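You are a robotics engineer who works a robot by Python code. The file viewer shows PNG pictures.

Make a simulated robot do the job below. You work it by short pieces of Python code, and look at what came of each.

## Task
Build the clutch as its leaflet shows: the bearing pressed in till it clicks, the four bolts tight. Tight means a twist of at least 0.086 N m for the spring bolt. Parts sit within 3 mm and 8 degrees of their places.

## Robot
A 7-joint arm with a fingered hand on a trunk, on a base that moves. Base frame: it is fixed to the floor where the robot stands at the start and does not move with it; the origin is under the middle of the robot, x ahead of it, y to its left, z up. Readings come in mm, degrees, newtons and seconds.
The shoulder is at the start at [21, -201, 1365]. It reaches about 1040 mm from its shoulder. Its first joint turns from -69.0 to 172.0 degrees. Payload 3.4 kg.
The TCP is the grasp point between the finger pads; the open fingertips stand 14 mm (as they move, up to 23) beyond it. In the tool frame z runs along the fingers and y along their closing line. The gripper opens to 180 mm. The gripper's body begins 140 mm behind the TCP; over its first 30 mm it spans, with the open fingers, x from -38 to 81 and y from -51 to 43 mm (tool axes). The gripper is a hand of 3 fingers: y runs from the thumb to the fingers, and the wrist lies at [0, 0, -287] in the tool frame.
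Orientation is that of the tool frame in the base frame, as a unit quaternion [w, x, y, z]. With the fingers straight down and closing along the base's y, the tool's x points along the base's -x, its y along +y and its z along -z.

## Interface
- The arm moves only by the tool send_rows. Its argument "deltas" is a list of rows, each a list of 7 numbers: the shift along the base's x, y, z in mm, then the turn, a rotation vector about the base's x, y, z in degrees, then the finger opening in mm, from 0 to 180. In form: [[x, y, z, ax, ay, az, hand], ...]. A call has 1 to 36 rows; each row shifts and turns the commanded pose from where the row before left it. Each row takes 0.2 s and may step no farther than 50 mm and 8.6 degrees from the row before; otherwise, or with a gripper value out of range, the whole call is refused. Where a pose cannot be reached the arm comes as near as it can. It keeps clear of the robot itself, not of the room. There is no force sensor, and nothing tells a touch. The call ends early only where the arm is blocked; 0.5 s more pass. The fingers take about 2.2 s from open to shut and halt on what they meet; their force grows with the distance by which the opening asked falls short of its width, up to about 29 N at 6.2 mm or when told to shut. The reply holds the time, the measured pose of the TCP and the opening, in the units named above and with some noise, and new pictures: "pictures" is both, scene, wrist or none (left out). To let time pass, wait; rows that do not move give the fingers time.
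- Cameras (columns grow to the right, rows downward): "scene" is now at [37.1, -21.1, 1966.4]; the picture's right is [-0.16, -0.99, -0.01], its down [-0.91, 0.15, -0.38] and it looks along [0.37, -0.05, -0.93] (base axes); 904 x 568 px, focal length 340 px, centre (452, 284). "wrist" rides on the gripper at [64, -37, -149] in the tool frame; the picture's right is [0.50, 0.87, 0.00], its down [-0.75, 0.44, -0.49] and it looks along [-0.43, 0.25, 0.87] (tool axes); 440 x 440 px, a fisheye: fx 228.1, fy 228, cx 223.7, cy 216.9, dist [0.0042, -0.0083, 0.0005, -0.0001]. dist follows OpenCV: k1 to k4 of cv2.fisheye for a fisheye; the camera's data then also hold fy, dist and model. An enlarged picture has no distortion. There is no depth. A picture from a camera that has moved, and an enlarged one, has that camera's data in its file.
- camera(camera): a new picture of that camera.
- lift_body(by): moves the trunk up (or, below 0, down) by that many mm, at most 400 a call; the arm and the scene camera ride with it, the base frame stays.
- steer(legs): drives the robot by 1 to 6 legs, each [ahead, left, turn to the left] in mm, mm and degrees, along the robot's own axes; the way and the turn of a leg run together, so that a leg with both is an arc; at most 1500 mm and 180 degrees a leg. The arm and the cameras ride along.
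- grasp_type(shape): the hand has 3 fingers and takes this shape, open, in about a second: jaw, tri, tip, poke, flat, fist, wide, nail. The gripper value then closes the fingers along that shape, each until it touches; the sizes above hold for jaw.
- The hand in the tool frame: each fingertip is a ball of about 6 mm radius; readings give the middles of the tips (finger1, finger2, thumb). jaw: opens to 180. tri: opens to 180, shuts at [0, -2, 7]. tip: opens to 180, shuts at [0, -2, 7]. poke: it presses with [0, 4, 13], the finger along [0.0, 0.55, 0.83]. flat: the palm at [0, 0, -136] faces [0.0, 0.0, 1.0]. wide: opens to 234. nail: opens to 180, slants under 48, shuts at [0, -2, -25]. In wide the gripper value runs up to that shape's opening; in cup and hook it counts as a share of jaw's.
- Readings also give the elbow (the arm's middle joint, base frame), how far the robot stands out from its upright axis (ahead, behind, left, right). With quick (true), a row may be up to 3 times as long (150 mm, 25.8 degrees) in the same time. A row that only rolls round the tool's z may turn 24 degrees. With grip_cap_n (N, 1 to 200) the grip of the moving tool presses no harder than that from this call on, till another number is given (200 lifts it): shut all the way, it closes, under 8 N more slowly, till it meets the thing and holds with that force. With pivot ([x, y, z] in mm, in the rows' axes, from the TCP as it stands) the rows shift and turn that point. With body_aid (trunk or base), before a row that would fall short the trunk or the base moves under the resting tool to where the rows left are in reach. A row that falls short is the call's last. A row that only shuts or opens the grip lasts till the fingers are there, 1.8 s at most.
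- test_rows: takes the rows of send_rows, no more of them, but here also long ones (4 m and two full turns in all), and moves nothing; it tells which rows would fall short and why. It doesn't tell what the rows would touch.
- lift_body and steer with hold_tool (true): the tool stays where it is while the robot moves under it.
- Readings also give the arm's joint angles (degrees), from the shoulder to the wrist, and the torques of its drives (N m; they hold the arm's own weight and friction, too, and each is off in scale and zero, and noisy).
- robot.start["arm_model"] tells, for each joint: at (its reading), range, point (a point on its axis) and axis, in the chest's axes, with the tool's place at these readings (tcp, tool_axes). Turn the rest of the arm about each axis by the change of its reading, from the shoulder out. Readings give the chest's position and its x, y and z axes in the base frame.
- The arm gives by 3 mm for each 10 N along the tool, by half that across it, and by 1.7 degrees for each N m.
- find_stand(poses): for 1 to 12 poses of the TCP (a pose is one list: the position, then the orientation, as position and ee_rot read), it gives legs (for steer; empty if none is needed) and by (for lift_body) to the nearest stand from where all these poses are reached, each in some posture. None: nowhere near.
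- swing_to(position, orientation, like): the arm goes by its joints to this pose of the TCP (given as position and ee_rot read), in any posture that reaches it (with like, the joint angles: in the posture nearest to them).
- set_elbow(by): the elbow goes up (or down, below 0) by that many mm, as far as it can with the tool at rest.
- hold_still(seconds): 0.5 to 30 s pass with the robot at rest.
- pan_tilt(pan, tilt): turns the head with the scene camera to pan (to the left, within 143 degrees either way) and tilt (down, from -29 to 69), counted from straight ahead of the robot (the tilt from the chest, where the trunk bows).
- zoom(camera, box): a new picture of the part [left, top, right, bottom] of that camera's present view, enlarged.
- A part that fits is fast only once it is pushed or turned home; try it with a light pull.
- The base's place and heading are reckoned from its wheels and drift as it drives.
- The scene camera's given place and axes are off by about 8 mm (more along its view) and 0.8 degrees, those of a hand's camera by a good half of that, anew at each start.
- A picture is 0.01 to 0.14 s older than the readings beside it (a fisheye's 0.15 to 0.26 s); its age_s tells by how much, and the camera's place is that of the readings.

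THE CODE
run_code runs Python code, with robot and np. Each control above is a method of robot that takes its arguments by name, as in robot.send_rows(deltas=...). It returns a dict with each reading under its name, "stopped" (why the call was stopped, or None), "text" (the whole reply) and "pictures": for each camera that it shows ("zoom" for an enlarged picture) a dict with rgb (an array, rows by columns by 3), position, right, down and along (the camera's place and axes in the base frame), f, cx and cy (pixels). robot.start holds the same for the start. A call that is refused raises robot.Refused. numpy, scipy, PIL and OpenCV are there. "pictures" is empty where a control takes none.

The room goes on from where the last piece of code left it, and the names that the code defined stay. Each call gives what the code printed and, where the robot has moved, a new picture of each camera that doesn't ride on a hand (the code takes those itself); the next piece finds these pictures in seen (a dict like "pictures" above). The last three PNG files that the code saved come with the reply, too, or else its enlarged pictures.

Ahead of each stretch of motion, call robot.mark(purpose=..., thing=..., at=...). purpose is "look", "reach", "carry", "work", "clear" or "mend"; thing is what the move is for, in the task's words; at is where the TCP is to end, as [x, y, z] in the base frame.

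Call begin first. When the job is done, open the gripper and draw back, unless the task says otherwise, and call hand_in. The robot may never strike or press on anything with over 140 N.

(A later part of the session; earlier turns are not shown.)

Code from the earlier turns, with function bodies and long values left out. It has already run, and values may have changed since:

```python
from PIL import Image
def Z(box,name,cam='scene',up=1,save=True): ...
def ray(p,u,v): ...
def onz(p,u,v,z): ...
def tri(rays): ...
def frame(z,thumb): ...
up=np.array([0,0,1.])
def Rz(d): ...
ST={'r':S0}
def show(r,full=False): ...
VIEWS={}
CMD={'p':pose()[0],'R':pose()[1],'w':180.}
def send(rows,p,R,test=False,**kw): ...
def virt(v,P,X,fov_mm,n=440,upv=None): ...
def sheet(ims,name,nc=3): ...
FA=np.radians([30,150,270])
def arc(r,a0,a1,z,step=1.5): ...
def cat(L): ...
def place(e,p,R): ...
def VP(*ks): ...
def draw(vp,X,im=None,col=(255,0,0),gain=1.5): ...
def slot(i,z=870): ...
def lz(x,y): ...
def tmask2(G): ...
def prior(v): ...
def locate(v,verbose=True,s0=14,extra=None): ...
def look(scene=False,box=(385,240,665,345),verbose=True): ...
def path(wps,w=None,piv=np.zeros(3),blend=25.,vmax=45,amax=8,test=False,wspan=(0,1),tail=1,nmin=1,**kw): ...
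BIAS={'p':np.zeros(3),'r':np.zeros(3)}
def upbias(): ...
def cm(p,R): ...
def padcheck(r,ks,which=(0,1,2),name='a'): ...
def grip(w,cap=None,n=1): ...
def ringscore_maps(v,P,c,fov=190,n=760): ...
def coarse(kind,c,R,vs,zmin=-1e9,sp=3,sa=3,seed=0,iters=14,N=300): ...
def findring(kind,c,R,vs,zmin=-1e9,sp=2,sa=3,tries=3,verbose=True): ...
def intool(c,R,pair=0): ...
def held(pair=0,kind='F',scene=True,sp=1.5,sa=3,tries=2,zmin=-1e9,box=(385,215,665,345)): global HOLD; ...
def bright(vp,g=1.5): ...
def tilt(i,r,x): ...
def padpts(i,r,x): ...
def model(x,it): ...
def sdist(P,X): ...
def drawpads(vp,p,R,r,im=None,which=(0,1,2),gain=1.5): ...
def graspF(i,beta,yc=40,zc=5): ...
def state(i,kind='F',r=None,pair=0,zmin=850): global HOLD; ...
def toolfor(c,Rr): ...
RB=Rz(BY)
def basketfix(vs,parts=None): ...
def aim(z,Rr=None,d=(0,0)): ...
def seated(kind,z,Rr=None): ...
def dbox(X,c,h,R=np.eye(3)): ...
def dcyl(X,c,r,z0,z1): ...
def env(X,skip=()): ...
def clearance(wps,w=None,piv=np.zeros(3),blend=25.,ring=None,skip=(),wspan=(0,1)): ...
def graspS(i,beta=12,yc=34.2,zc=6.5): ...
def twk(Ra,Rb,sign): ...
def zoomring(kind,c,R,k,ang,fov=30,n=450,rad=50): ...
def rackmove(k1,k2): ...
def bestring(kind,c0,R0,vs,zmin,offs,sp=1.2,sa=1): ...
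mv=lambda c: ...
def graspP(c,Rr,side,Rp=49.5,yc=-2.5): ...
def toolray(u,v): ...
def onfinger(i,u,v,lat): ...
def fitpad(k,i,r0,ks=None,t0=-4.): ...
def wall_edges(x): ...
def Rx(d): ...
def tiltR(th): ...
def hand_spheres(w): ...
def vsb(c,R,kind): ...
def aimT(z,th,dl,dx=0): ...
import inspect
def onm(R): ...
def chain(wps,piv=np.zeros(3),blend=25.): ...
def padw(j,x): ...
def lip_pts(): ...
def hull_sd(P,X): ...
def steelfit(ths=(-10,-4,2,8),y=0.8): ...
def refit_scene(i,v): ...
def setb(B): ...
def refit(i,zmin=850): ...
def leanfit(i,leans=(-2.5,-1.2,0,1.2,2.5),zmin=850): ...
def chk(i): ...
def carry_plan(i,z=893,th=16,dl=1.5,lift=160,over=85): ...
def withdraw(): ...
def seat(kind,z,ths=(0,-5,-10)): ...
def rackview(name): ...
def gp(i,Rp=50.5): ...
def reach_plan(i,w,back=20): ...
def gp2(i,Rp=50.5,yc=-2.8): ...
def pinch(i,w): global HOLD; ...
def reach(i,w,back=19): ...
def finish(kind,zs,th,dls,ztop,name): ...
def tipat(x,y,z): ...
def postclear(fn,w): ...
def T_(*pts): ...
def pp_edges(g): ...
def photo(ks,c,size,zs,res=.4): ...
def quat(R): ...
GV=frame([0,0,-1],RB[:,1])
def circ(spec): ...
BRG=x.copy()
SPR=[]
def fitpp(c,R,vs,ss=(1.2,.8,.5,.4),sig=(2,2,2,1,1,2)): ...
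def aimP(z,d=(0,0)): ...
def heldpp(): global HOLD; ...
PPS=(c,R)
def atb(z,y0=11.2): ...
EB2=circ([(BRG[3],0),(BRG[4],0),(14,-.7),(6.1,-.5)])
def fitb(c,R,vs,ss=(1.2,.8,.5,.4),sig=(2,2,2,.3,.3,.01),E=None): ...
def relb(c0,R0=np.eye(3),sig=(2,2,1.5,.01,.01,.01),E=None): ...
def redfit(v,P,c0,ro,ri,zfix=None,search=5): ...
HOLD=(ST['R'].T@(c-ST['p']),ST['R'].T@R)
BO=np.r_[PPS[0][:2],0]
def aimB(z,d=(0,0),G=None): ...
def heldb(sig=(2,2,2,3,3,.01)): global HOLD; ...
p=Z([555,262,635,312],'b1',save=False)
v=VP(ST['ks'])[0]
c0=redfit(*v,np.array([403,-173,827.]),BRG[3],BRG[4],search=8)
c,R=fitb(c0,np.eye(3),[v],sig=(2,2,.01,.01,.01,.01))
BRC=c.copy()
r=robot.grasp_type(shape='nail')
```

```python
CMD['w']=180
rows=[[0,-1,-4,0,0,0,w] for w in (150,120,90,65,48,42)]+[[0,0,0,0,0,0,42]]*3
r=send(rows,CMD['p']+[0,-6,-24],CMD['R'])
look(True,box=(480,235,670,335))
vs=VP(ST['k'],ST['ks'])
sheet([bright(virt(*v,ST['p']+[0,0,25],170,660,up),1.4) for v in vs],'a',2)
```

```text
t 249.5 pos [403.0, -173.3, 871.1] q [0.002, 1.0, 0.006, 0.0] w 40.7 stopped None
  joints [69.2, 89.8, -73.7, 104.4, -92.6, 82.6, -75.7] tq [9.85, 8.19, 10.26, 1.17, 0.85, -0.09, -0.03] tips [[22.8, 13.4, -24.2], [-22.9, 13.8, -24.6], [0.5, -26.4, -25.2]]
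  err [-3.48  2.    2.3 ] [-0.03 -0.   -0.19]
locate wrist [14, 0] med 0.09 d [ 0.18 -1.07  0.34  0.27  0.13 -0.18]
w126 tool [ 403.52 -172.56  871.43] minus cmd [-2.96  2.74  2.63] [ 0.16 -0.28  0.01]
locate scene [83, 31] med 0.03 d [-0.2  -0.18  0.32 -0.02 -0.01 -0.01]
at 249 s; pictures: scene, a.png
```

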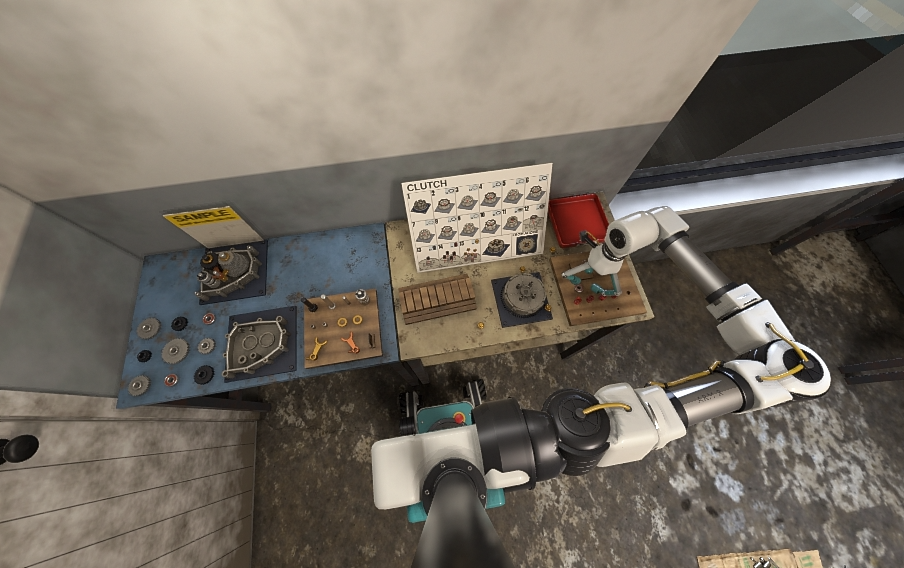

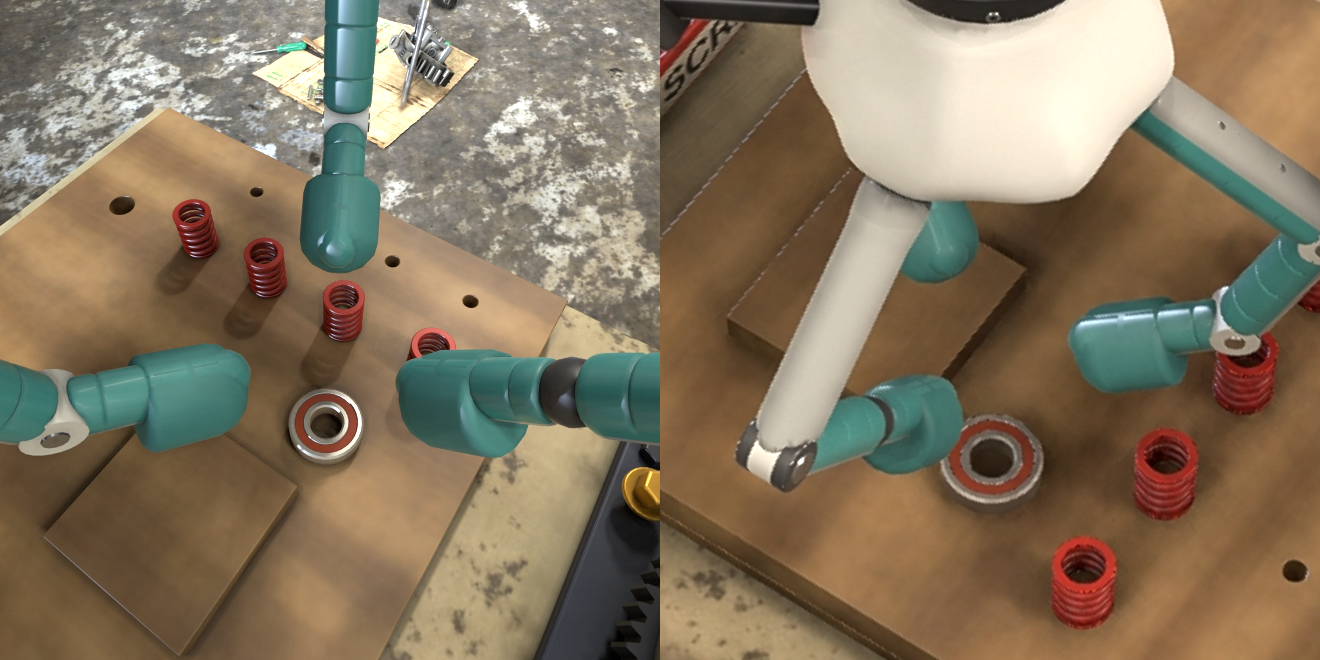

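```python
src=inspect.getsource(fitpad).replace('def fitpad(k,i,r0,ks=None,t0=-4.):','def fitpad2(k,i,r0,ks=None,t0=-4.,dz=0):').replace("p,R=toolpose(PS[k],M1);","p,R=toolpose(PS[k],M1);p=p+R[:,2]*dz;")
exec(src)
for j in range(3):
    for t0 in (-50,-60,-70): print(j,t0,fitpad2(ST['k'],j,26.5,ST['ks'],t0,-32))
vp=[virt(*v,ST['p']+[0,0,25],170,660,up) for v in vs]
for a,b in (((347,124),(574,315)),((560,392),(222,420))):
    X,e=tri([ray(vp[0],*a),ray(vp[1],*b)]);h=ST['R'].T@(X-ST['p']);print(h,np.hypot(h[0],h[1]),e)
PADC=[onz(vp[0],*q,829) for q in ((297,490),(180,652),(46,540))];print(PADC)
```

```text
0 -50 [ 29.02 -67.08   0.62]
0 -60 [ 29.01 -66.81   0.65]
0 -70 [ 29.01 -66.96   0.62]
1 -50 [ 28.91 -74.21  -0.87]
1 -60 [ 28.93 -72.66  -0.45]
1 -70 [ 28.83 -72.57  -0.52]
2 -50 [ 27.02 -44.04  -0.56]
2 -60 [ 27.04 -43.79  -0.56]
2 -70 [ 27.02 -44.16  -0.59]
[-53.66  30.9  -40.02] 61.91561152369246 [np.float64(0.5491931546212331), np.float64(0.5491931546211984)]
[ -1.03 -50.66 -50.68] 50.67218378657161 [np.float64(1.3839325932592006), np.float64(1.3839325932591615)]
[array([ 429.94, -167.71,  829.  ]), array([ 488.03, -167.75,  829.  ]), array([ 490.38, -225.63,  829.  ])]
at 249 s; pictures: none, as the robot has not moved
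```

```python
def nail_spheres(w):
    r=w/2+6;S=[]
    for i in range(3):
        u=np.array([np.cos(FA[i]),np.sin(FA[i]),0]);T=np.radians(67 if i<2 else 44);t=u*r+[0,0,-24.7];a=t+u*39*np.sin(T)-[0,0,39*np.cos(T)]
        for s in np.linspace(0,1,9): S.append([*(t+(a-t)*s),6.6 if s<1 else 8])
    return np.array(S)
def GN(phi,tilt=4.5): return Rz(phi)@frame([0,0,-1],[0,1,0])@Rx(tilt)
print(GN(0)@[0,-1,0])
def atn(phi,h,y0=11.,c=None):
    G=GN(phi);c=BRC if c is None else c
    return np.r_[c[:2],819+h]-G@[0,y0,-24.6],G
for phi in (40,46,52,58,64,70):
    p,G=atn(phi,6.5);out={}
    for w in (42,34):
        S=nail_spheres(w);X=p+S[:,:3]@G.T
        out['pad%d'%w]=round((dbox(X,np.array([460,-197.5,824]),np.array([30,30,5]),RB)-S[:,3]).min(),1)
        out['spr%d'%w]=[round((dcyl(X,s[:2],8.4,819,841)-S[:,3]).min(),1) for s in SPR[:3]]
    print(phi,out,X[[0,9,18],2])
```

```text
[0.   1.   0.08]
40 {'pad42': np.float64(1.4), 'spr42': [np.float64(6.3), np.float64(8.2), np.float64(0.5)], 'pad34': np.float64(1.3), 'spr34': [np.float64(6.3), np.float64(8.3), np.float64(4.0)]} [825.56 825.56 828.27]
46 {'pad42': np.float64(4.1), 'spr42': [np.float64(1.7), np.float64(11.5), np.float64(4.1)], 'pad34': np.float64(4.0), 'spr34': [np.float64(1.8), np.float64(11.6), np.float64(6.7)]} [825.56 825.56 828.27]
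52 {'pad42': np.float64(6.8), 'spr42': [np.float64(-2.9), np.float64(14.5), np.float64(9.1)], 'pad34': np.float64(6.7), 'spr34': [np.float64(-2.7), np.float64(14.6), np.float64(10.7)]} [825.56 825.56 828.27]
58 {'pad42': np.float64(9.5), 'spr42': [np.float64(-7.7), np.float64(17.0), np.float64(14.7)], 'pad34': np.float64(9.4), 'spr34': [np.float64(-7.1), np.float64(17.1), np.float64(15.6)]} [825.56 825.56 828.27]
64 {'pad42': np.float64(12.1), 'spr42': [np.float64(-11.3), np.float64(19.3), np.float64(20.7)], 'pad34': np.float64(12.1), 'spr34': [np.float64(-8.0), np.float64(19.2), np.float64(21.0)]} [825.56 825.56 828.27]
70 {'pad42': np.float64(14.7), 'spr42': [np.float64(-11.2), np.float64(20.2), np.float64(26.8)], 'pad34': np.float64(14.6), 'spr34': [np.float64(-8.0), np.float64(19.8), np.float64(26.6)]} [825.56 825.56 828.27]
at 249 s; pictures: none, as the robot has not moved
```

```python
for phi in (42,43,44,84,87,90,93,96):
    p,G=atn(phi,6.5);out={}
    for w in (42,34,18):
        S=nail_spheres(w)
        if w==18: S=S[18:]
        X=p+S[:,:3]@G.T
        out['pad%d'%w]=float(round((dbox(X,np.array([460,-197.5,824]),np.array([30,30,5]),RB)-S[:,3]).min(),1))
        out['spr%d'%w]=[float(round((dcyl(X,s[:2],8.4,819,841)-S[:,3]).min(),1)) for s in SPR[:3]]
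    print(phi,out)
setb(dict(p=np.array([-2.9,2.8,2.5]),r=np.array([.15,0,.2])))
path([cm(*atn(90,50)),cm(*atn(90,20))],42,blend=8,test=True)
```

```text
42 {'pad42': 2.3, 'spr42': [4.8, 9.4, 1.5], 'pad34': 2.2, 'spr34': [4.8, 9.5, 4.7], 'pad18': 38.1, 'spr18': [5.4, 32.9, 69.4]}
43 {'pad42': 2.7, 'spr42': [4.1, 10.0, 2.1], 'pad34': 2.6, 'spr34': [4.0, 10.0, 5.1], 'pad18': 38.4, 'spr18': [4.7, 32.4, 69.0]}
44 {'pad42': 3.2, 'spr42': [3.3, 10.5, 2.7], 'pad34': 3.1, 'spr34': [3.3, 10.6, 5.6], 'pad18': 38.6, 'spr18': [4.1, 32.0, 68.6]}
84 {'pad42': 7.1, 'spr42': [-1.1, 10.9, 38.9], 'pad34': 8.2, 'spr34': [-1.1, 10.9, 39.0], 'pad18': 44.6, 'spr18': [0.5, 11.0, 50.6]}
87 {'pad42': 5.0, 'spr42': [1.2, 8.8, 40.7], 'pad34': 6.2, 'spr34': [1.2, 8.8, 40.9], 'pad18': 44.7, 'spr18': [2.3, 9.0, 48.7]}
90 {'pad42': 3.4, 'spr42': [3.5, 6.6, 42.4], 'pad34': 4.5, 'spr34': [3.5, 6.6, 42.6], 'pad18': 44.8, 'spr18': [4.2, 7.0, 46.7]}
93 {'pad42': 2.4, 'spr42': [5.7, 4.4, 44.0], 'pad34': 3.2, 'spr34': [5.7, 4.3, 44.1], 'pad18': 44.8, 'spr18': [6.2, 5.1, 44.7]}
96 {'pad42': 1.7, 'spr42': [7.9, 2.0, 41.9], 'pad34': 2.5, 'spr34': [7.9, 2.1, 42.0], 'pad18': 44.7, 'spr18': [8.1, 3.2, 42.6]}
14 every row is in reach
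fingertips at the last pose, as now bent (base frame): [[407.0, -151.0, 839.0], [408.0, -197.0, 839.0], [368.0, -174.0, 842.0]]
at 249 s; pictures: scene
```

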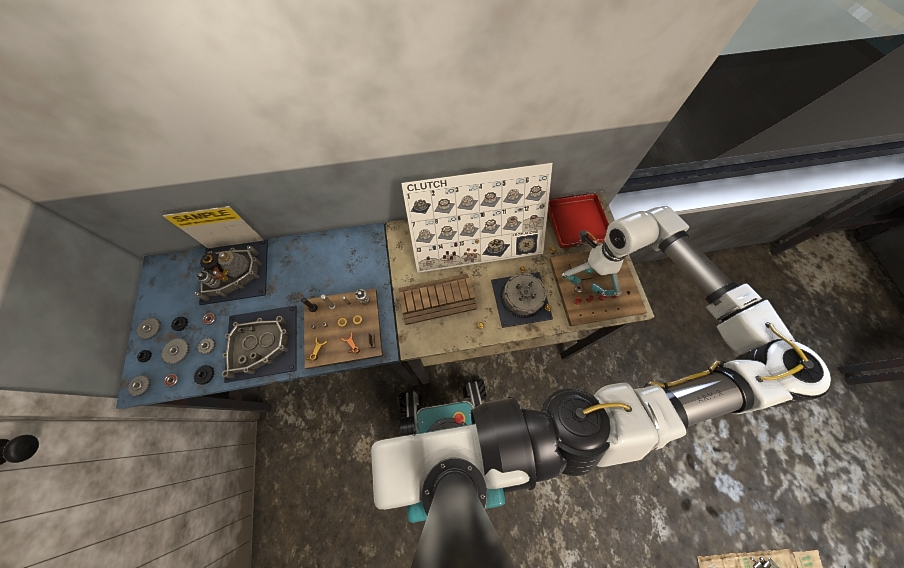

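```python
path([cm(*atn(91.3,45)),cm(*atn(91.3,30))],42,blend=8,tail=3)
look(True,box=(480,235,670,335));upbias();print(BIAS)
vs=VP(ST['k'],ST['ks']);c0=redfit(*vs[0],BRC,BRG[3],BRG[4]);c,R=fitb(c0,np.eye(3),vs[:1],sig=(2,2,1.5,.01,.01,.01));print(c-BRC,ST['R'].T@(c-ST['p']))
sheet([draw(virt(*v,c,130,660,up),np.vstack([place(EB2,c,R)[0]]+[arc(8.4,0,350,0,10)[0]+s[:3] for s in SPR]),gain=1.3) for v in vs],'a',2)
```

```text
t 252.8 pos [391.0, -175.5, 826.1] q [-0.028, 0.698, 0.715, -0.031] w 40.9 stopped None
  joints [62.8, 86.8, -73.0, 100.8, -93.6, 82.0, -167.0] tq [10.19, 10.66, 9.99, 1.63, 0.83, -0.11, -0.08] tips [[23.7, 12.8, -23.6], [-22.9, 13.8, -24.6], [0.5, -27.0, -24.9]]
  err [-2.99  1.7   3.26] [-0.04  0.28  0.29]
locate wrist [10, 0] med 0.07 d [ 2.61 -0.3   0.71  0.24  0.25 -0.06]
w127 tool [ 392.67 -174.85  826.12] minus cmd [-1.32  2.34  3.28] [0.33 0.27 0.52]
locate scene [84, 31] med 0.03 d [-0.26 -0.11  0.34 -0.01 -0.   -0.02]
{'p': array([-1.32,  2.34,  3.28]), 'r': array([0.33, 0.27, 0.52])}
fit [ 404.38 -174.37  826.7    -0.      0.     -0.  ] [(88, 0.03)] of 88
[ 0.4  -0.26 -0.3 ] [ 0.16 11.63 -1.56]
at 253 s; pictures: scene, a.png
```

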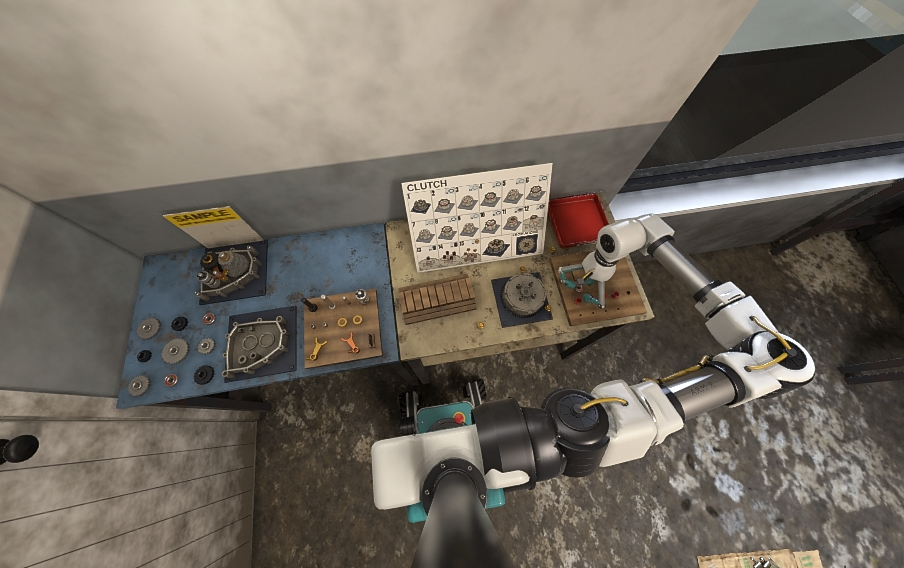

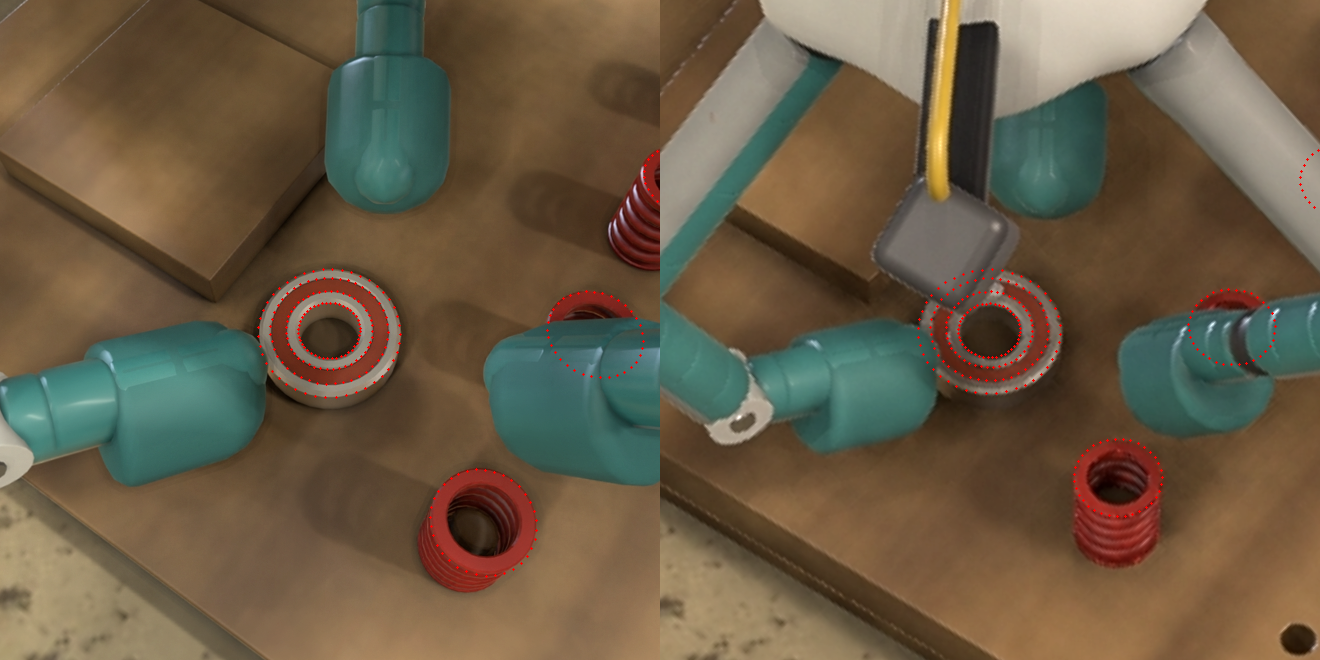

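```python
BIAS['p']=np.array([-1.7,2.5,3.0])
path([cm(*atn(91.3,4.8,c=c))],42,vmax=8,tail=3)
look(True,box=(480,235,670,335))
def nailstate(sig=(2,2,1.5,.01,.01,.01),c0=None,search=5):
    global HOLD
    vs=VP(ST['k'],ST['ks']);c0=redfit(*vs[0],BRC if c0 is None else c0,BRG[3],BRG[4],search=search);c,R=fitb(c0,np.eye(3),vs[:1],sig=sig)
    HOLD=(ST['R'].T@(c-ST['p']),ST['R'].T@R);tips=ST['p']+np.array(ST['r']['fingertips'])@ST['R'].T
    print('in tool',HOLD[0],'tilt',np.degrees(R[:2,2]),'tips vs bearing top',(tips-c)@R)
    sheet([draw(virt(*v,c,100,660,up),place(EB2,c,R)[0],gain=1.3) for v in vs],'a',2);return c,R
c,R=nailstate()
```

```text
t 254.5 pos [391.5, -174.8, 802.1] q [-0.025, 0.701, 0.713, -0.027] w 42.5 stopped None
  joints [60.6, 86.3, -74.1, 100.1, -94.5, 78.1, -166.6] tq [7.98, 11.23, 7.34, 0.89, 0.23, 0.17, -0.04] tips [[24.4, 12.3, -26.2], [-24.2, 14.4, -26.5], [0.5, -27.0, -24.9]]
  err [-1.69  2.36  4.96] [ 0.21 -0.02  0.2 ]
locate wrist [8, 0] med 0.05 d [ 0.05 -0.34 -0.44 -0.02  0.18 -0.28]
w128 tool [ 391.44 -173.68  801.91] minus cmd [-1.75  3.48  4.77] [ 0.28 -0.1   0.48]
locate scene [83, 31] med 0.03 d [-0.18 -0.21  0.29 -0.02 -0.01 -0.01]
fit [ 403.76 -174.16  827.37   -0.     -0.      0.  ] [(88, 0.03)] of 88
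in tool [ -0.77  10.44 -26.28] tilt [-0.  0.] tips vs bearing top [[  1.3   25.21  -0.24]
 [  4.48 -23.33  -0.04]
 [-37.46   0.45   1.32]]
at 255 s; pictures: scene, a.png
```

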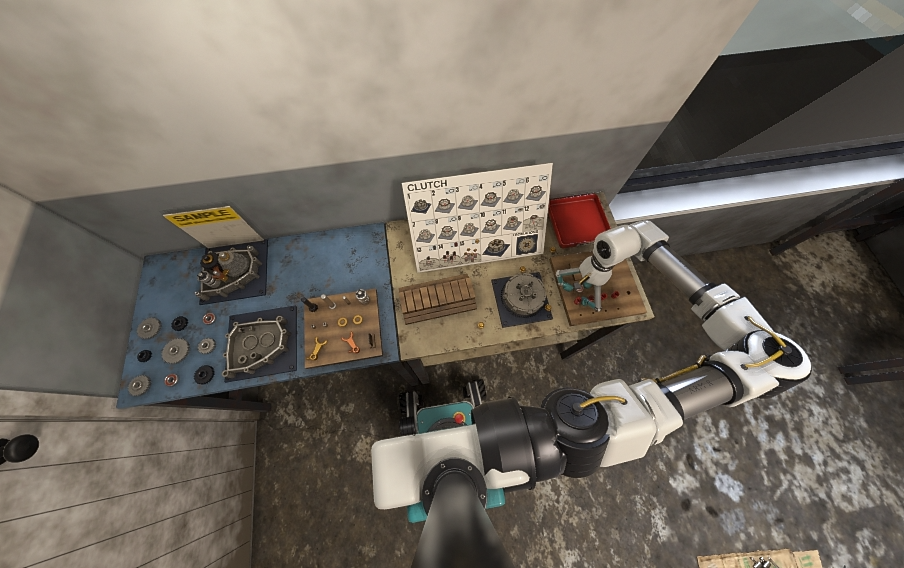

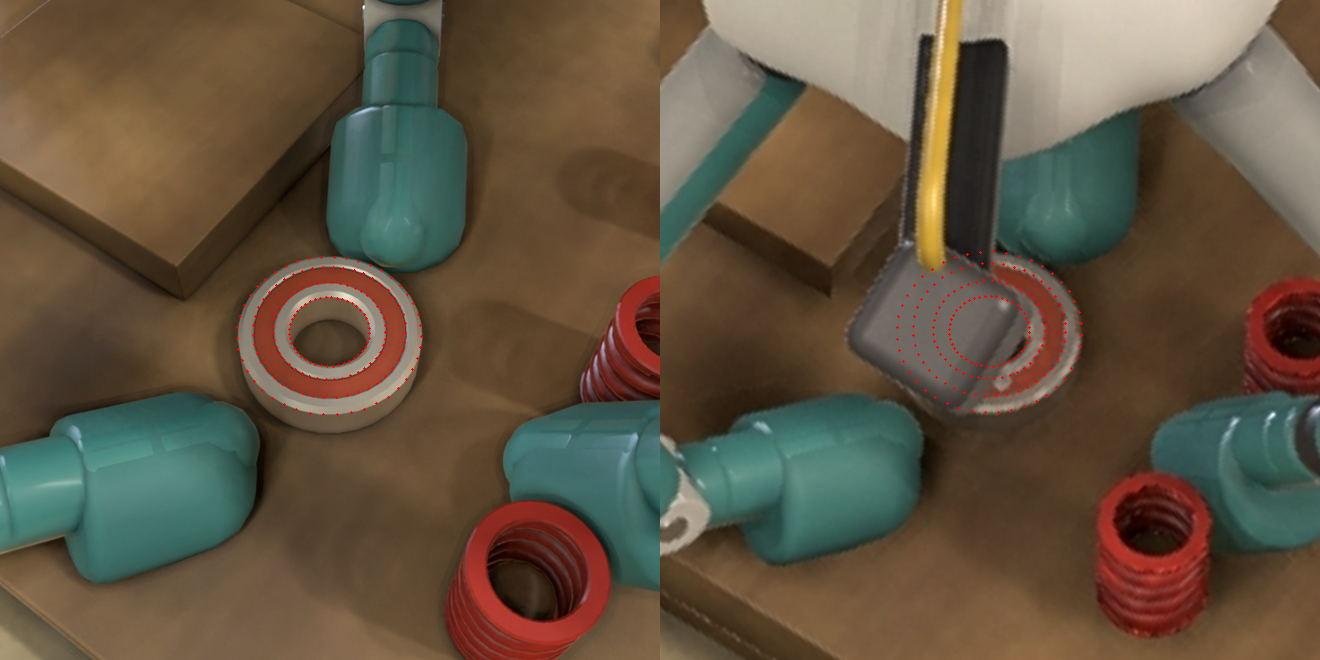

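```python
r=send([[0,0,0,0,0,0,20]]*3,CMD['p'],CMD['R'],grip_cap_n=7.5)
look(True,box=(480,235,670,335))
c,R=nailstate(sig=(2,2,2,3,3,.01),search=8)
```

```text
t 260.1 pos [390.4, -174.1, 800.0] q [-0.025, 0.701, 0.712, -0.029] w 29.2 stopped None
  joints [60.6, 86.2, -74.2, 100.0, -94.6, 78.2, -166.5] tq [9.89, 10.67, 9.16, 1.31, 0.74, 0.04, -0.04] tips [[18.6, 7.7, -27.2], [-18.0, 8.2, -27.3], [0.5, -17.5, -28.4]]
  err [-2.79  3.06  2.86] [0.04 0.15 0.13]
locate wrist [7, 0] med 0.04 d [ 1.07 -0.77 -0.47  0.04  0.22 -0.28]
w129 tool [ 390.69 -174.5   800.24] minus cmd [-2.5   2.66  3.1 ] [0.25 0.06 0.49]
locate scene [83, 31] med 0.03 d [-0.12 -0.1   0.26 -0.01 -0.01 -0.01]
fit [ 398.91 -174.34  827.41   -0.48   -0.39    0.  ] [(88, 0.03)] of 88
in tool [ -0.06   6.16 -27.7 ] tilt [-0.39  0.48] tips vs bearing top [[  1.08  18.69  -0.49]
 [  2.4  -17.89  -0.7 ]
 [-23.53   0.02   2.63]]
at 277 s; pictures: scene, a.png
```

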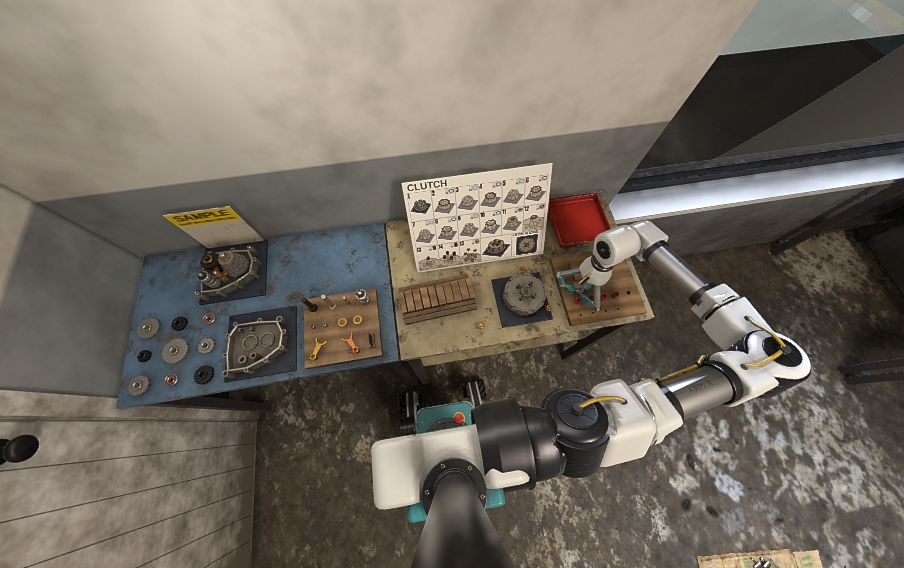

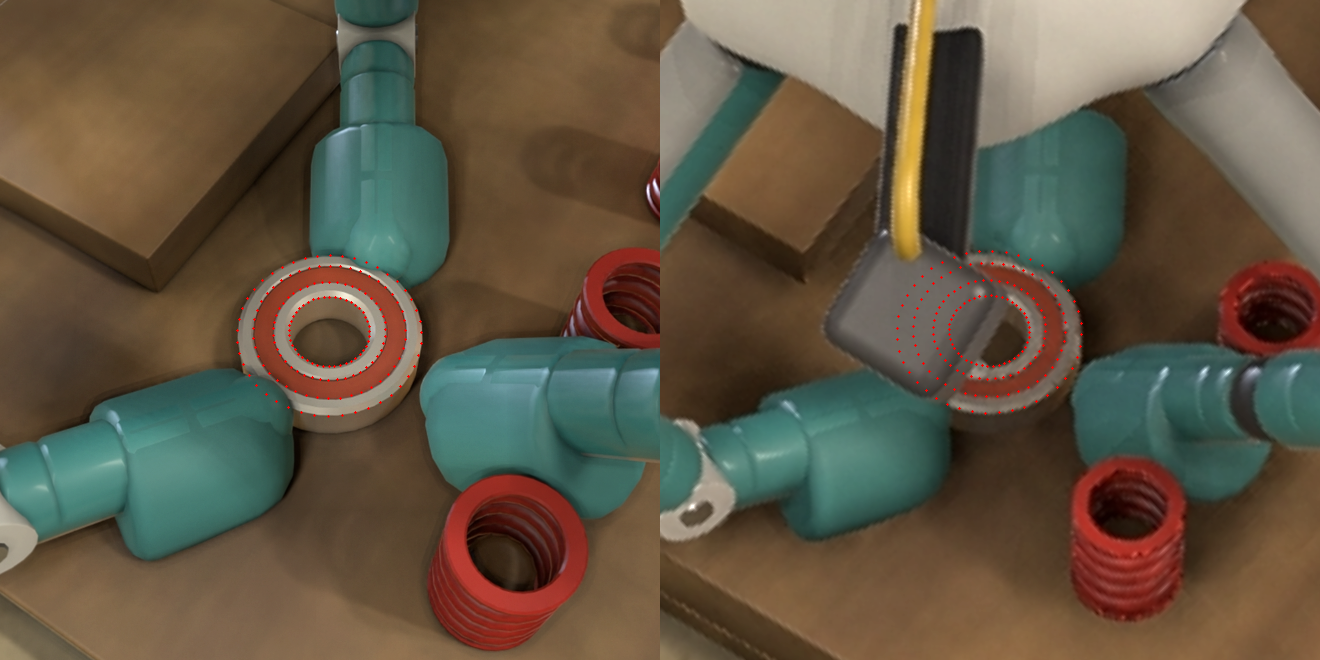

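```python
look(True,box=(480,235,670,335))
c,R=nailstate(sig=(2,2,2,3,3,.01),c0=c,search=5)
t=VIEWS[ST['k']]['tiles'][0];print({k:t[k] for k in t if k.startswith('R_')})
```

```text
locate wrist [8, 0] med 0.06 d [ 1.15 -0.82 -0.37  0.01  0.23 -0.3 ]
w130 tool [ 390.73 -174.51  800.15] minus cmd [-2.46  2.65  3.01] [0.23 0.04 0.51]
locate scene [83, 31] med 0.03 d [-0.13 -0.1   0.27 -0.02 -0.01 -0.01]
fit [ 398.89 -174.31  827.39   -0.45   -0.39    0.  ] [(88, 0.03)] of 88
in tool [ -0.03   6.11 -27.77] tilt [-0.39  0.45] tips vs bearing top [[  1.12  18.67  -0.58]
 [  2.45 -17.91  -0.74]
 [-23.49  -0.01   2.55]]
{'R_position': None, 'R_ee_rot': None, 'R_fingertips': None, 'R_width': None, 'R_joint angles': None, 'R_chest position': None, 'R_chest axes': None, 'R_head pan, tilt': None, 'R_robot x, y, heading': None, 'R_clock': None}
at 294 s; pictures: a.png
```

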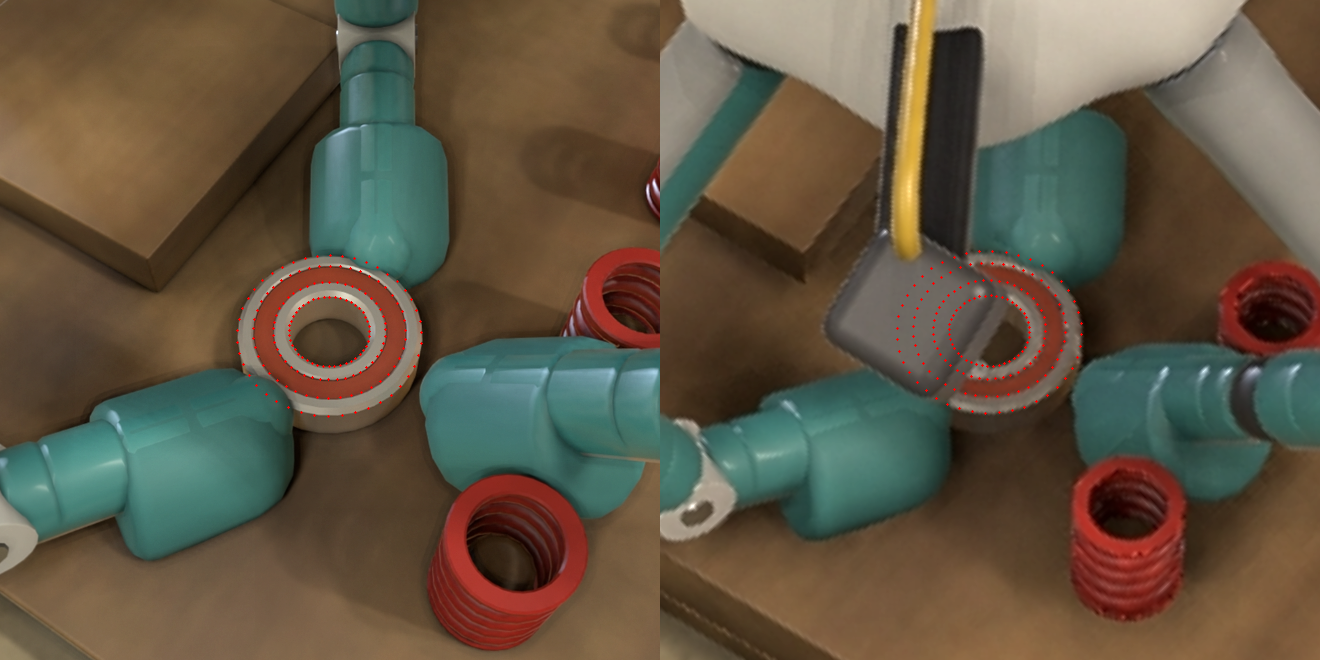

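```python
path([(CMD['p']+[0,0,8],None)],20,vmax=5,tail=2)
for k_ in range(2):
    look(False);vs=VP(ST['k']);c0=redfit(*vs[0],ST['p']+ST['R']@(HOLD[0]+[0,0,2]),BRG[3],BRG[4],search=4);c,R=fitb(c0,np.eye(3),vs,sig=(2,2,3,3,3,.01))
    tips=ST['p']+np.array(ST['r']['fingertips'])@ST['R'].T
    print(c,'in tool',ST['R'].T@(c-ST['p']),'tilt',np.degrees(R[:2,2]),'tips vs bearing top',(tips-c)@R)
sheet([draw(virt(*v,c,70,660,up),place(EB2,c,R)[0],gain=1.3) for v in vs],'a',1)
```

```text
t 297.6 pos [391.0, -175.1, 808.8] q [-0.025, 0.701, 0.712, -0.029] w 29.3 stopped None
  joints [60.9, 86.5, -73.7, 100.4, -94.3, 79.0, -166.5] tq [11.41, 10.94, 10.21, 1.48, 0.89, 0.06, -0.04] tips [[18.0, 8.3, -26.2], [-17.8, 7.4, -25.1], [0.5, -17.5, -28.4]]
  err [-2.19  2.06  3.66] [0.04 0.15 0.13]
locate wrist [8, 0] med 0.05 d [ 0.3  -0.49 -0.13 -0.    0.18 -0.29]
w131 tool [ 390.72 -174.31  807.46] minus cmd [-2.47  2.85  2.32] [0.19 0.1  0.47]
fit [ 398.93 -174.16  834.24   -0.6    -0.51   -0.  ] [(88, 0.02)] of 88
[ 398.93 -174.16  834.24] in tool [ -0.1    6.17 -27.32] tilt [-0.51  0.6 ] tips vs bearing top [[  1.63  18.15  -1.15]
 [  1.42 -17.66  -2.46]
 [-23.51   0.06   3.07]]
locate wrist [7, 0] med 0.03 d [ 0.28 -0.38 -0.26  0.01  0.18 -0.28]
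w132 tool [ 390.69 -174.31  807.51] minus cmd [-2.5   2.85  2.37] [0.2  0.11 0.46]
fit [ 398.91 -174.17  834.29   -0.58   -0.5    -0.  ] [(88, 0.02)] of 88
[ 398.91 -174.17  834.29] in tool [ -0.09   6.17 -27.32] tilt [-0.5   0.58] tips vs bearing top [[  1.63  18.14  -1.15]
 [  1.42 -17.66  -2.46]
 [-23.51   0.06   3.07]]
at 325 s; pictures: scene, a.png
```

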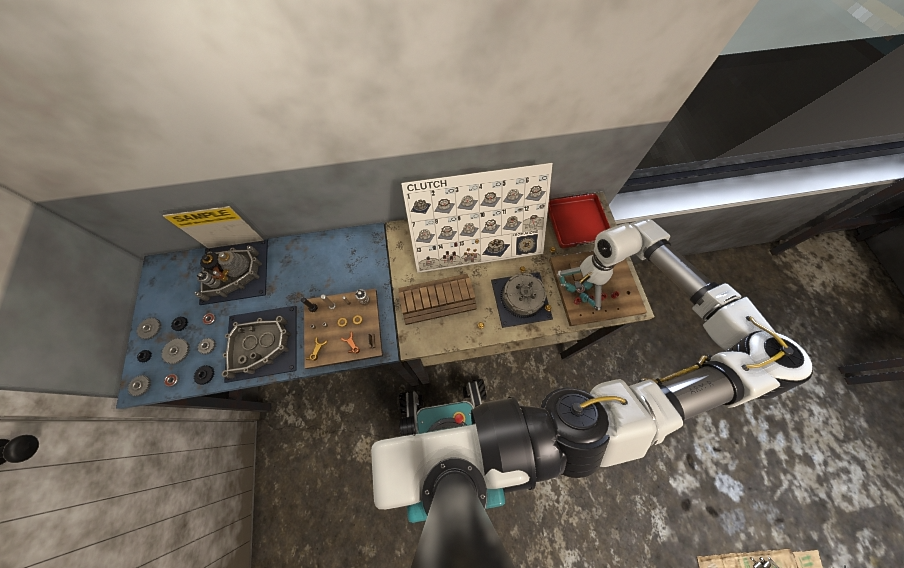

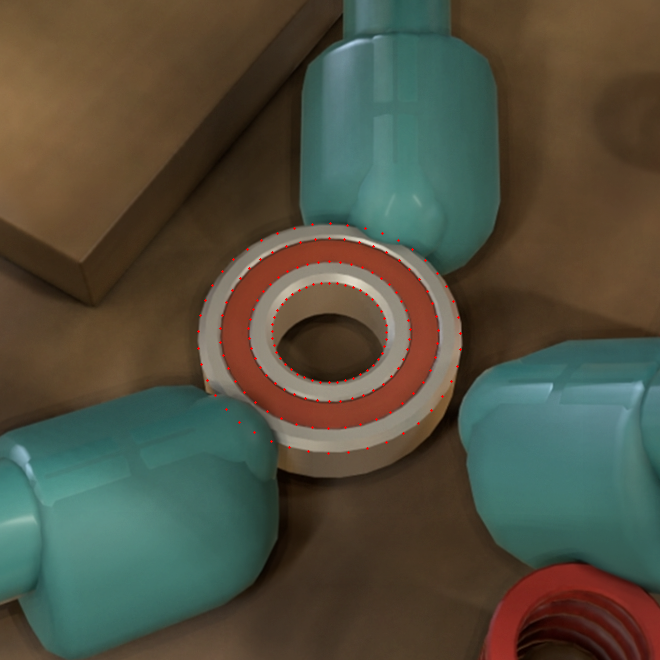

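```python
import inspect
vs=VP('w132','s130')
c=np.array([398.9,-174.2,834.3])
sheet([draw(virt(*vs[0],c,120,660,up),np.array([c]),gain=1.3),draw(virt(*vs[1],c,160,660,up),np.array([c]),gain=1.3)],'a',2)
```

```text
at 325 s; pictures: a.png
```

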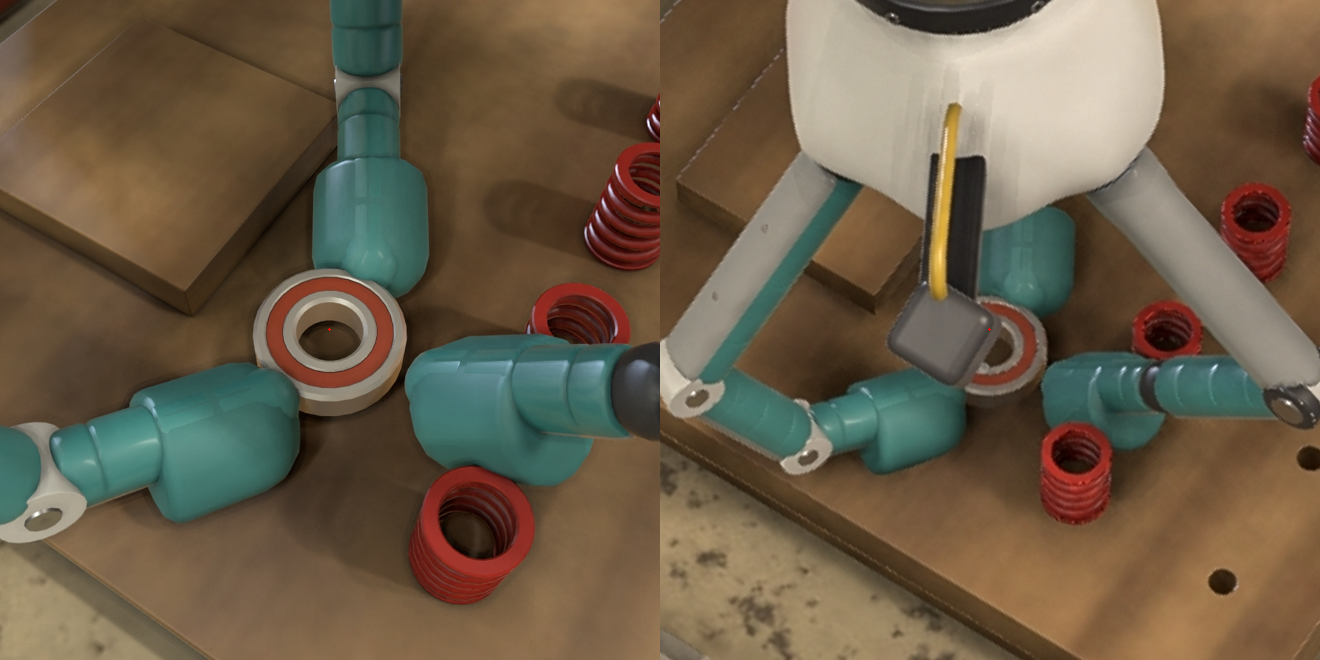

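```python
c=np.array([398.9,-174.2,834.3])
HOLD=(np.array([-0.09,6.17,-27.32]),ST['R'].T@np.eye(3))
upbias();print(BIAS)
B0=dict(p=BIAS['p'].copy(),r=BIAS['r'].copy())
BB=dict(p=np.array([-4,3,2.2]),r=np.array([.2,.1,.5]))
setb(BB)
G1=GN(1.3)
w1=(CMD['p']+[0,0,42],CMD['R'])
Gm=GN(75);w2=cm(np.array([399,-135,912])-Gm@HOLD[0],Gm)
Gm=GN(5);w3=cm(np.array([399.9,0,912])-Gm@HOLD[0],Gm)
w4=aimB(897-BO[2],G=G1) if BO[2]>1 else aimB(897,G=G1)
print(BO,w4)
wps=[w1,w2,w3,w4]
path(wps,piv=HOLD[0],blend=15,vmax=22,amax=6,test=True,tail=3)
fn=chain(wps,HOLD[0],15)
for s in np.linspace(0,1,21):
    p,R=fn(s);print(round(s,2),p+R@HOLD[0]+BIAS['p'],np.degrees(np.arctan2(-R[1,1],-R[0,1]))-90)
Image.new('RGB',(8,8)).save('a.png')
```

```text
{'p': array([-2.5 ,  2.85,  2.37]), 'r': array([0.2 , 0.11, 0.46])}
[399.93   6.34   0.  ] (array([403.83,  11.63, 868.05]), array([[ 1.  ,  0.01,  0.  ],
       [ 0.01, -1.  ,  0.07],
       [ 0.  , -0.07, -1.  ]]))
21 every row is in reach
fingertips at the last pose, as now bent (base frame): [[419.0, 4.0, 896.0], [383.0, 3.0, 896.0], [401.0, 28.0, 900.0]]
0.0 [ 397.36 -173.98  834.13] -269.24774607875133
0.05 [ 397.36 -173.98  848.45] -269.24774607875133
0.1 [ 397.36 -173.95  862.75] -269.2614567818512
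0.15 [ 397.48 -170.86  875.71] 89.4507945589717
0.2 [ 397.81 -162.75  886.47] 86.06738042022991
0.25 [ 398.24 -152.21  896.16] 81.67573610683621
0.3 [ 398.65 -141.66  905.46] 77.2299481320425
0.35 [ 398.92 -130.91  910.94] 72.25728727562989
0.4 [ 399.03 -119.92  912.02] 66.68040489094423
0.45 [ 399.1  -108.87  912.02] 60.95580494487925
0.5 [399.17 -97.82 912.02] 55.23220505561093
0.55 [399.24 -86.77 912.02] 49.509233229368505
0.6 [399.31 -75.73 912.03] 43.786606763352154
0.65 [399.38 -64.68 912.03] 38.064107794934415
0.7 [399.44 -53.63 912.03] 32.3415499291668
0.75 [399.51 -42.58 912.03] 26.618740764016025
0.8 [399.58 -31.54 912.03] 20.89544546080397
0.85 [399.65 -20.49 912.03] 15.171356416495328
0.9 [399.72  -9.44 912.03] 9.446073591638594
0.95 [399.78   0.48 909.31] 4.228898099587482
1.0 [399.81   6.43 897.03] 0.8074081051691024
at 327 s; pictures: scene, a.png
```

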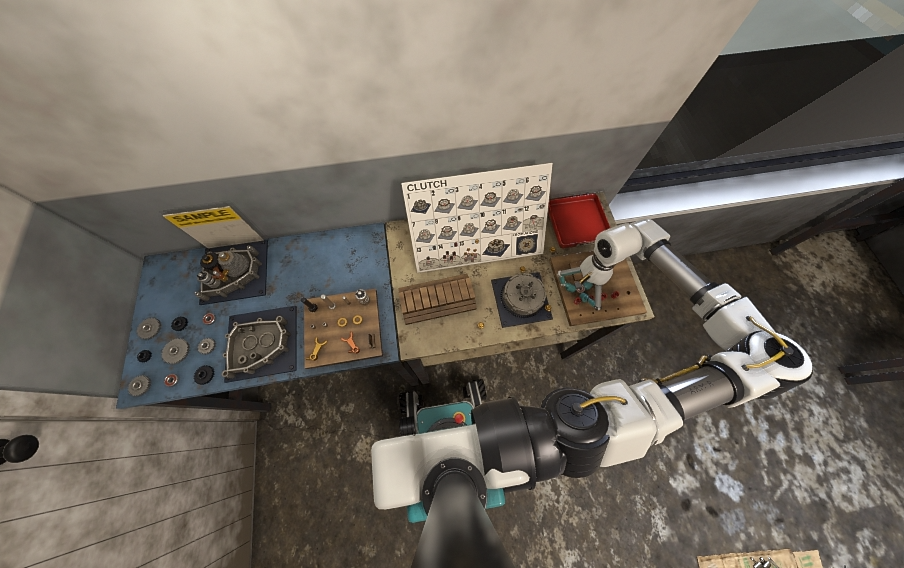

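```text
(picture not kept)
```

```python
robot.mark(purpose='carry',thing='bearing',at=[float(x) for x in w4[0]])
path(wps,piv=HOLD[0],blend=15,vmax=22,amax=6,tail=3,pictures='none')
look(True,box=(480,235,670,335))
c,R=heldb()
```

```text
t 331.8 pos [401.8, 15.4, 872.2] q [-0.038, 0.999, 0.007, 0.001] w 28.9 stopped None
  joints [66.9, 74.6, -68.9, 118.1, -95.2, 86.4, -48.5] tq [12.89, 7.35, 9.67, 1.94, 0.98, -0.26, -0.1] tips [[18.0, 8.3, -26.2], [-17.8, 7.4, -25.1], [0.5, -17.5, -28.4]]
  err [-2.03  3.77  4.15] [ 0.06 -0.05 -0.  ]
locate wrist [35, 1] med 0.03 d [-1.65 -0.2  -0.99 -0.    0.11 -0.32]
w133 tool [400.89  15.15 871.16] minus cmd [-2.94  3.52  3.11] [ 0.14 -0.1   0.54]
locate scene [48, 22] med 0.03 d [ 0.71 -0.84  0.2  -0.05 -0.06 -0.  ]
fit [401.05   6.88 898.22  -0.26  -0.2   -0.  ] [(87, 0.07), (88, 0.11)] of 88
in tool [  0.07   6.16 -27.63] vs boss [  1.12   0.54 898.22] tilt [-0.07  0.1 ]
at 348 s; pictures: scene, a.png
```

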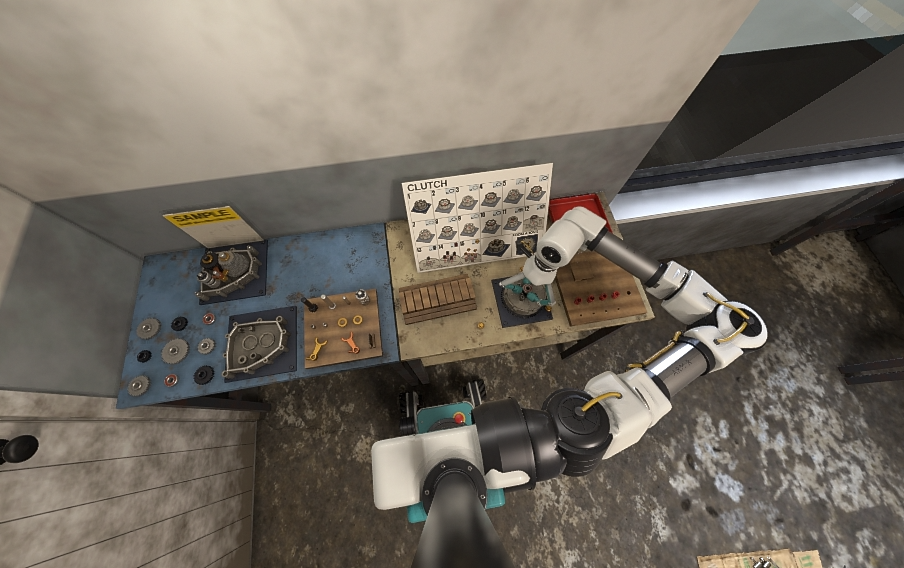

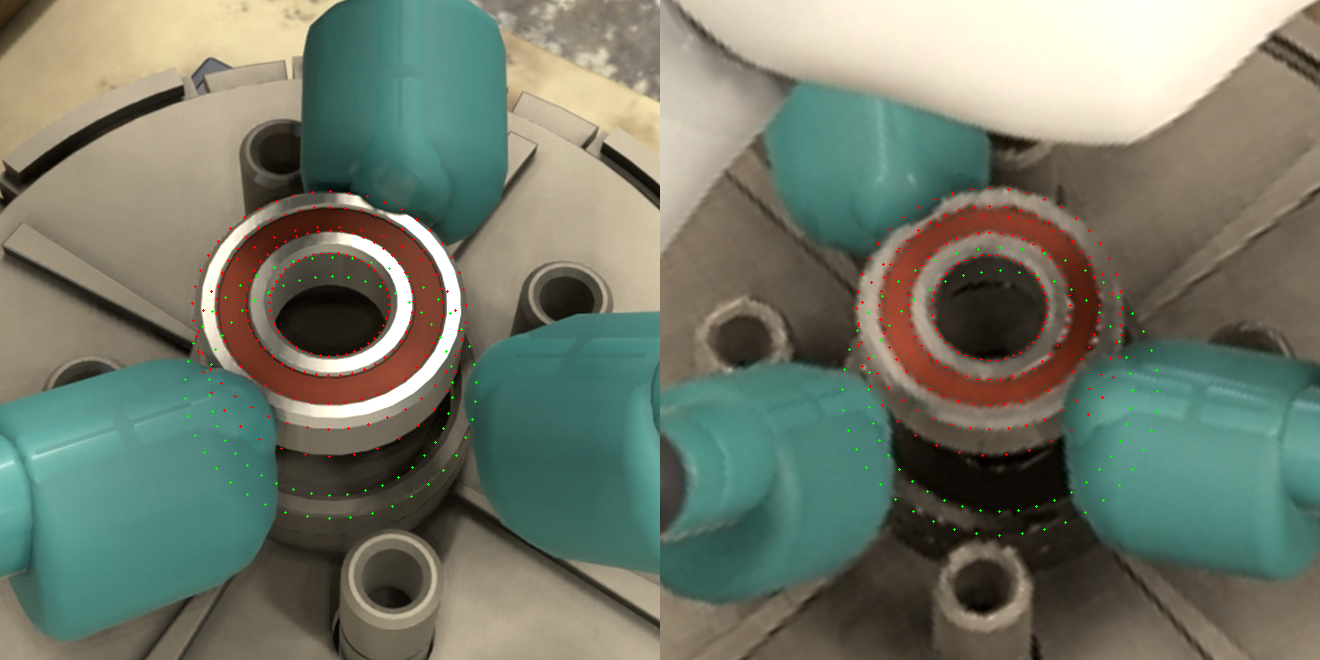

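```python
upbias()
t=aimB(887.2,G=ST['R'])
robot.mark(purpose='carry',thing='bearing',at=[float(x) for x in t[0]])
path([t],piv=HOLD[0],vmax=5,tail=3,pictures='none')
look(True,box=(480,235,670,335))
c,R=heldb()
```

```text
t 350.5 pos [401.5, 12.8, 859.7] q [-0.038, 0.999, 0.008, 0.001] w 28.9 stopped None
  joints [65.7, 74.8, -69.5, 117.9, -96.1, 85.0, -48.9] tq [12.87, 6.7, 9.76, 2.28, 0.89, -0.19, -0.03] tips [[18.0, 8.3, -26.2], [-17.8, 7.4, -25.1], [0.5, -17.5, -28.4]]
  err [-1.21  1.71  2.67] [ 0.06 -0.05  0.11]
locate wrist [31, 0] med 0.03 d [-1.45 -0.15 -0.27  0.07  0.2  -0.37]
w134 tool [399.35  14.02 859.93] minus cmd [-3.36  2.93  2.91] [ 0.14 -0.1   0.55]
locate scene [48, 27] med 0.03 d [ 0.62 -0.75  0.18 -0.05 -0.05 -0.  ]
fit [399.54   5.78 887.05  -0.07   0.05  -0.  ] [(87, 0.07), (88, 0.12)] of 88
in tool [  0.09   6.12 -27.67] vs boss [ -0.39  -0.56 887.05] tilt [0.   0.05]
at 367 s; pictures: scene, a.png
```

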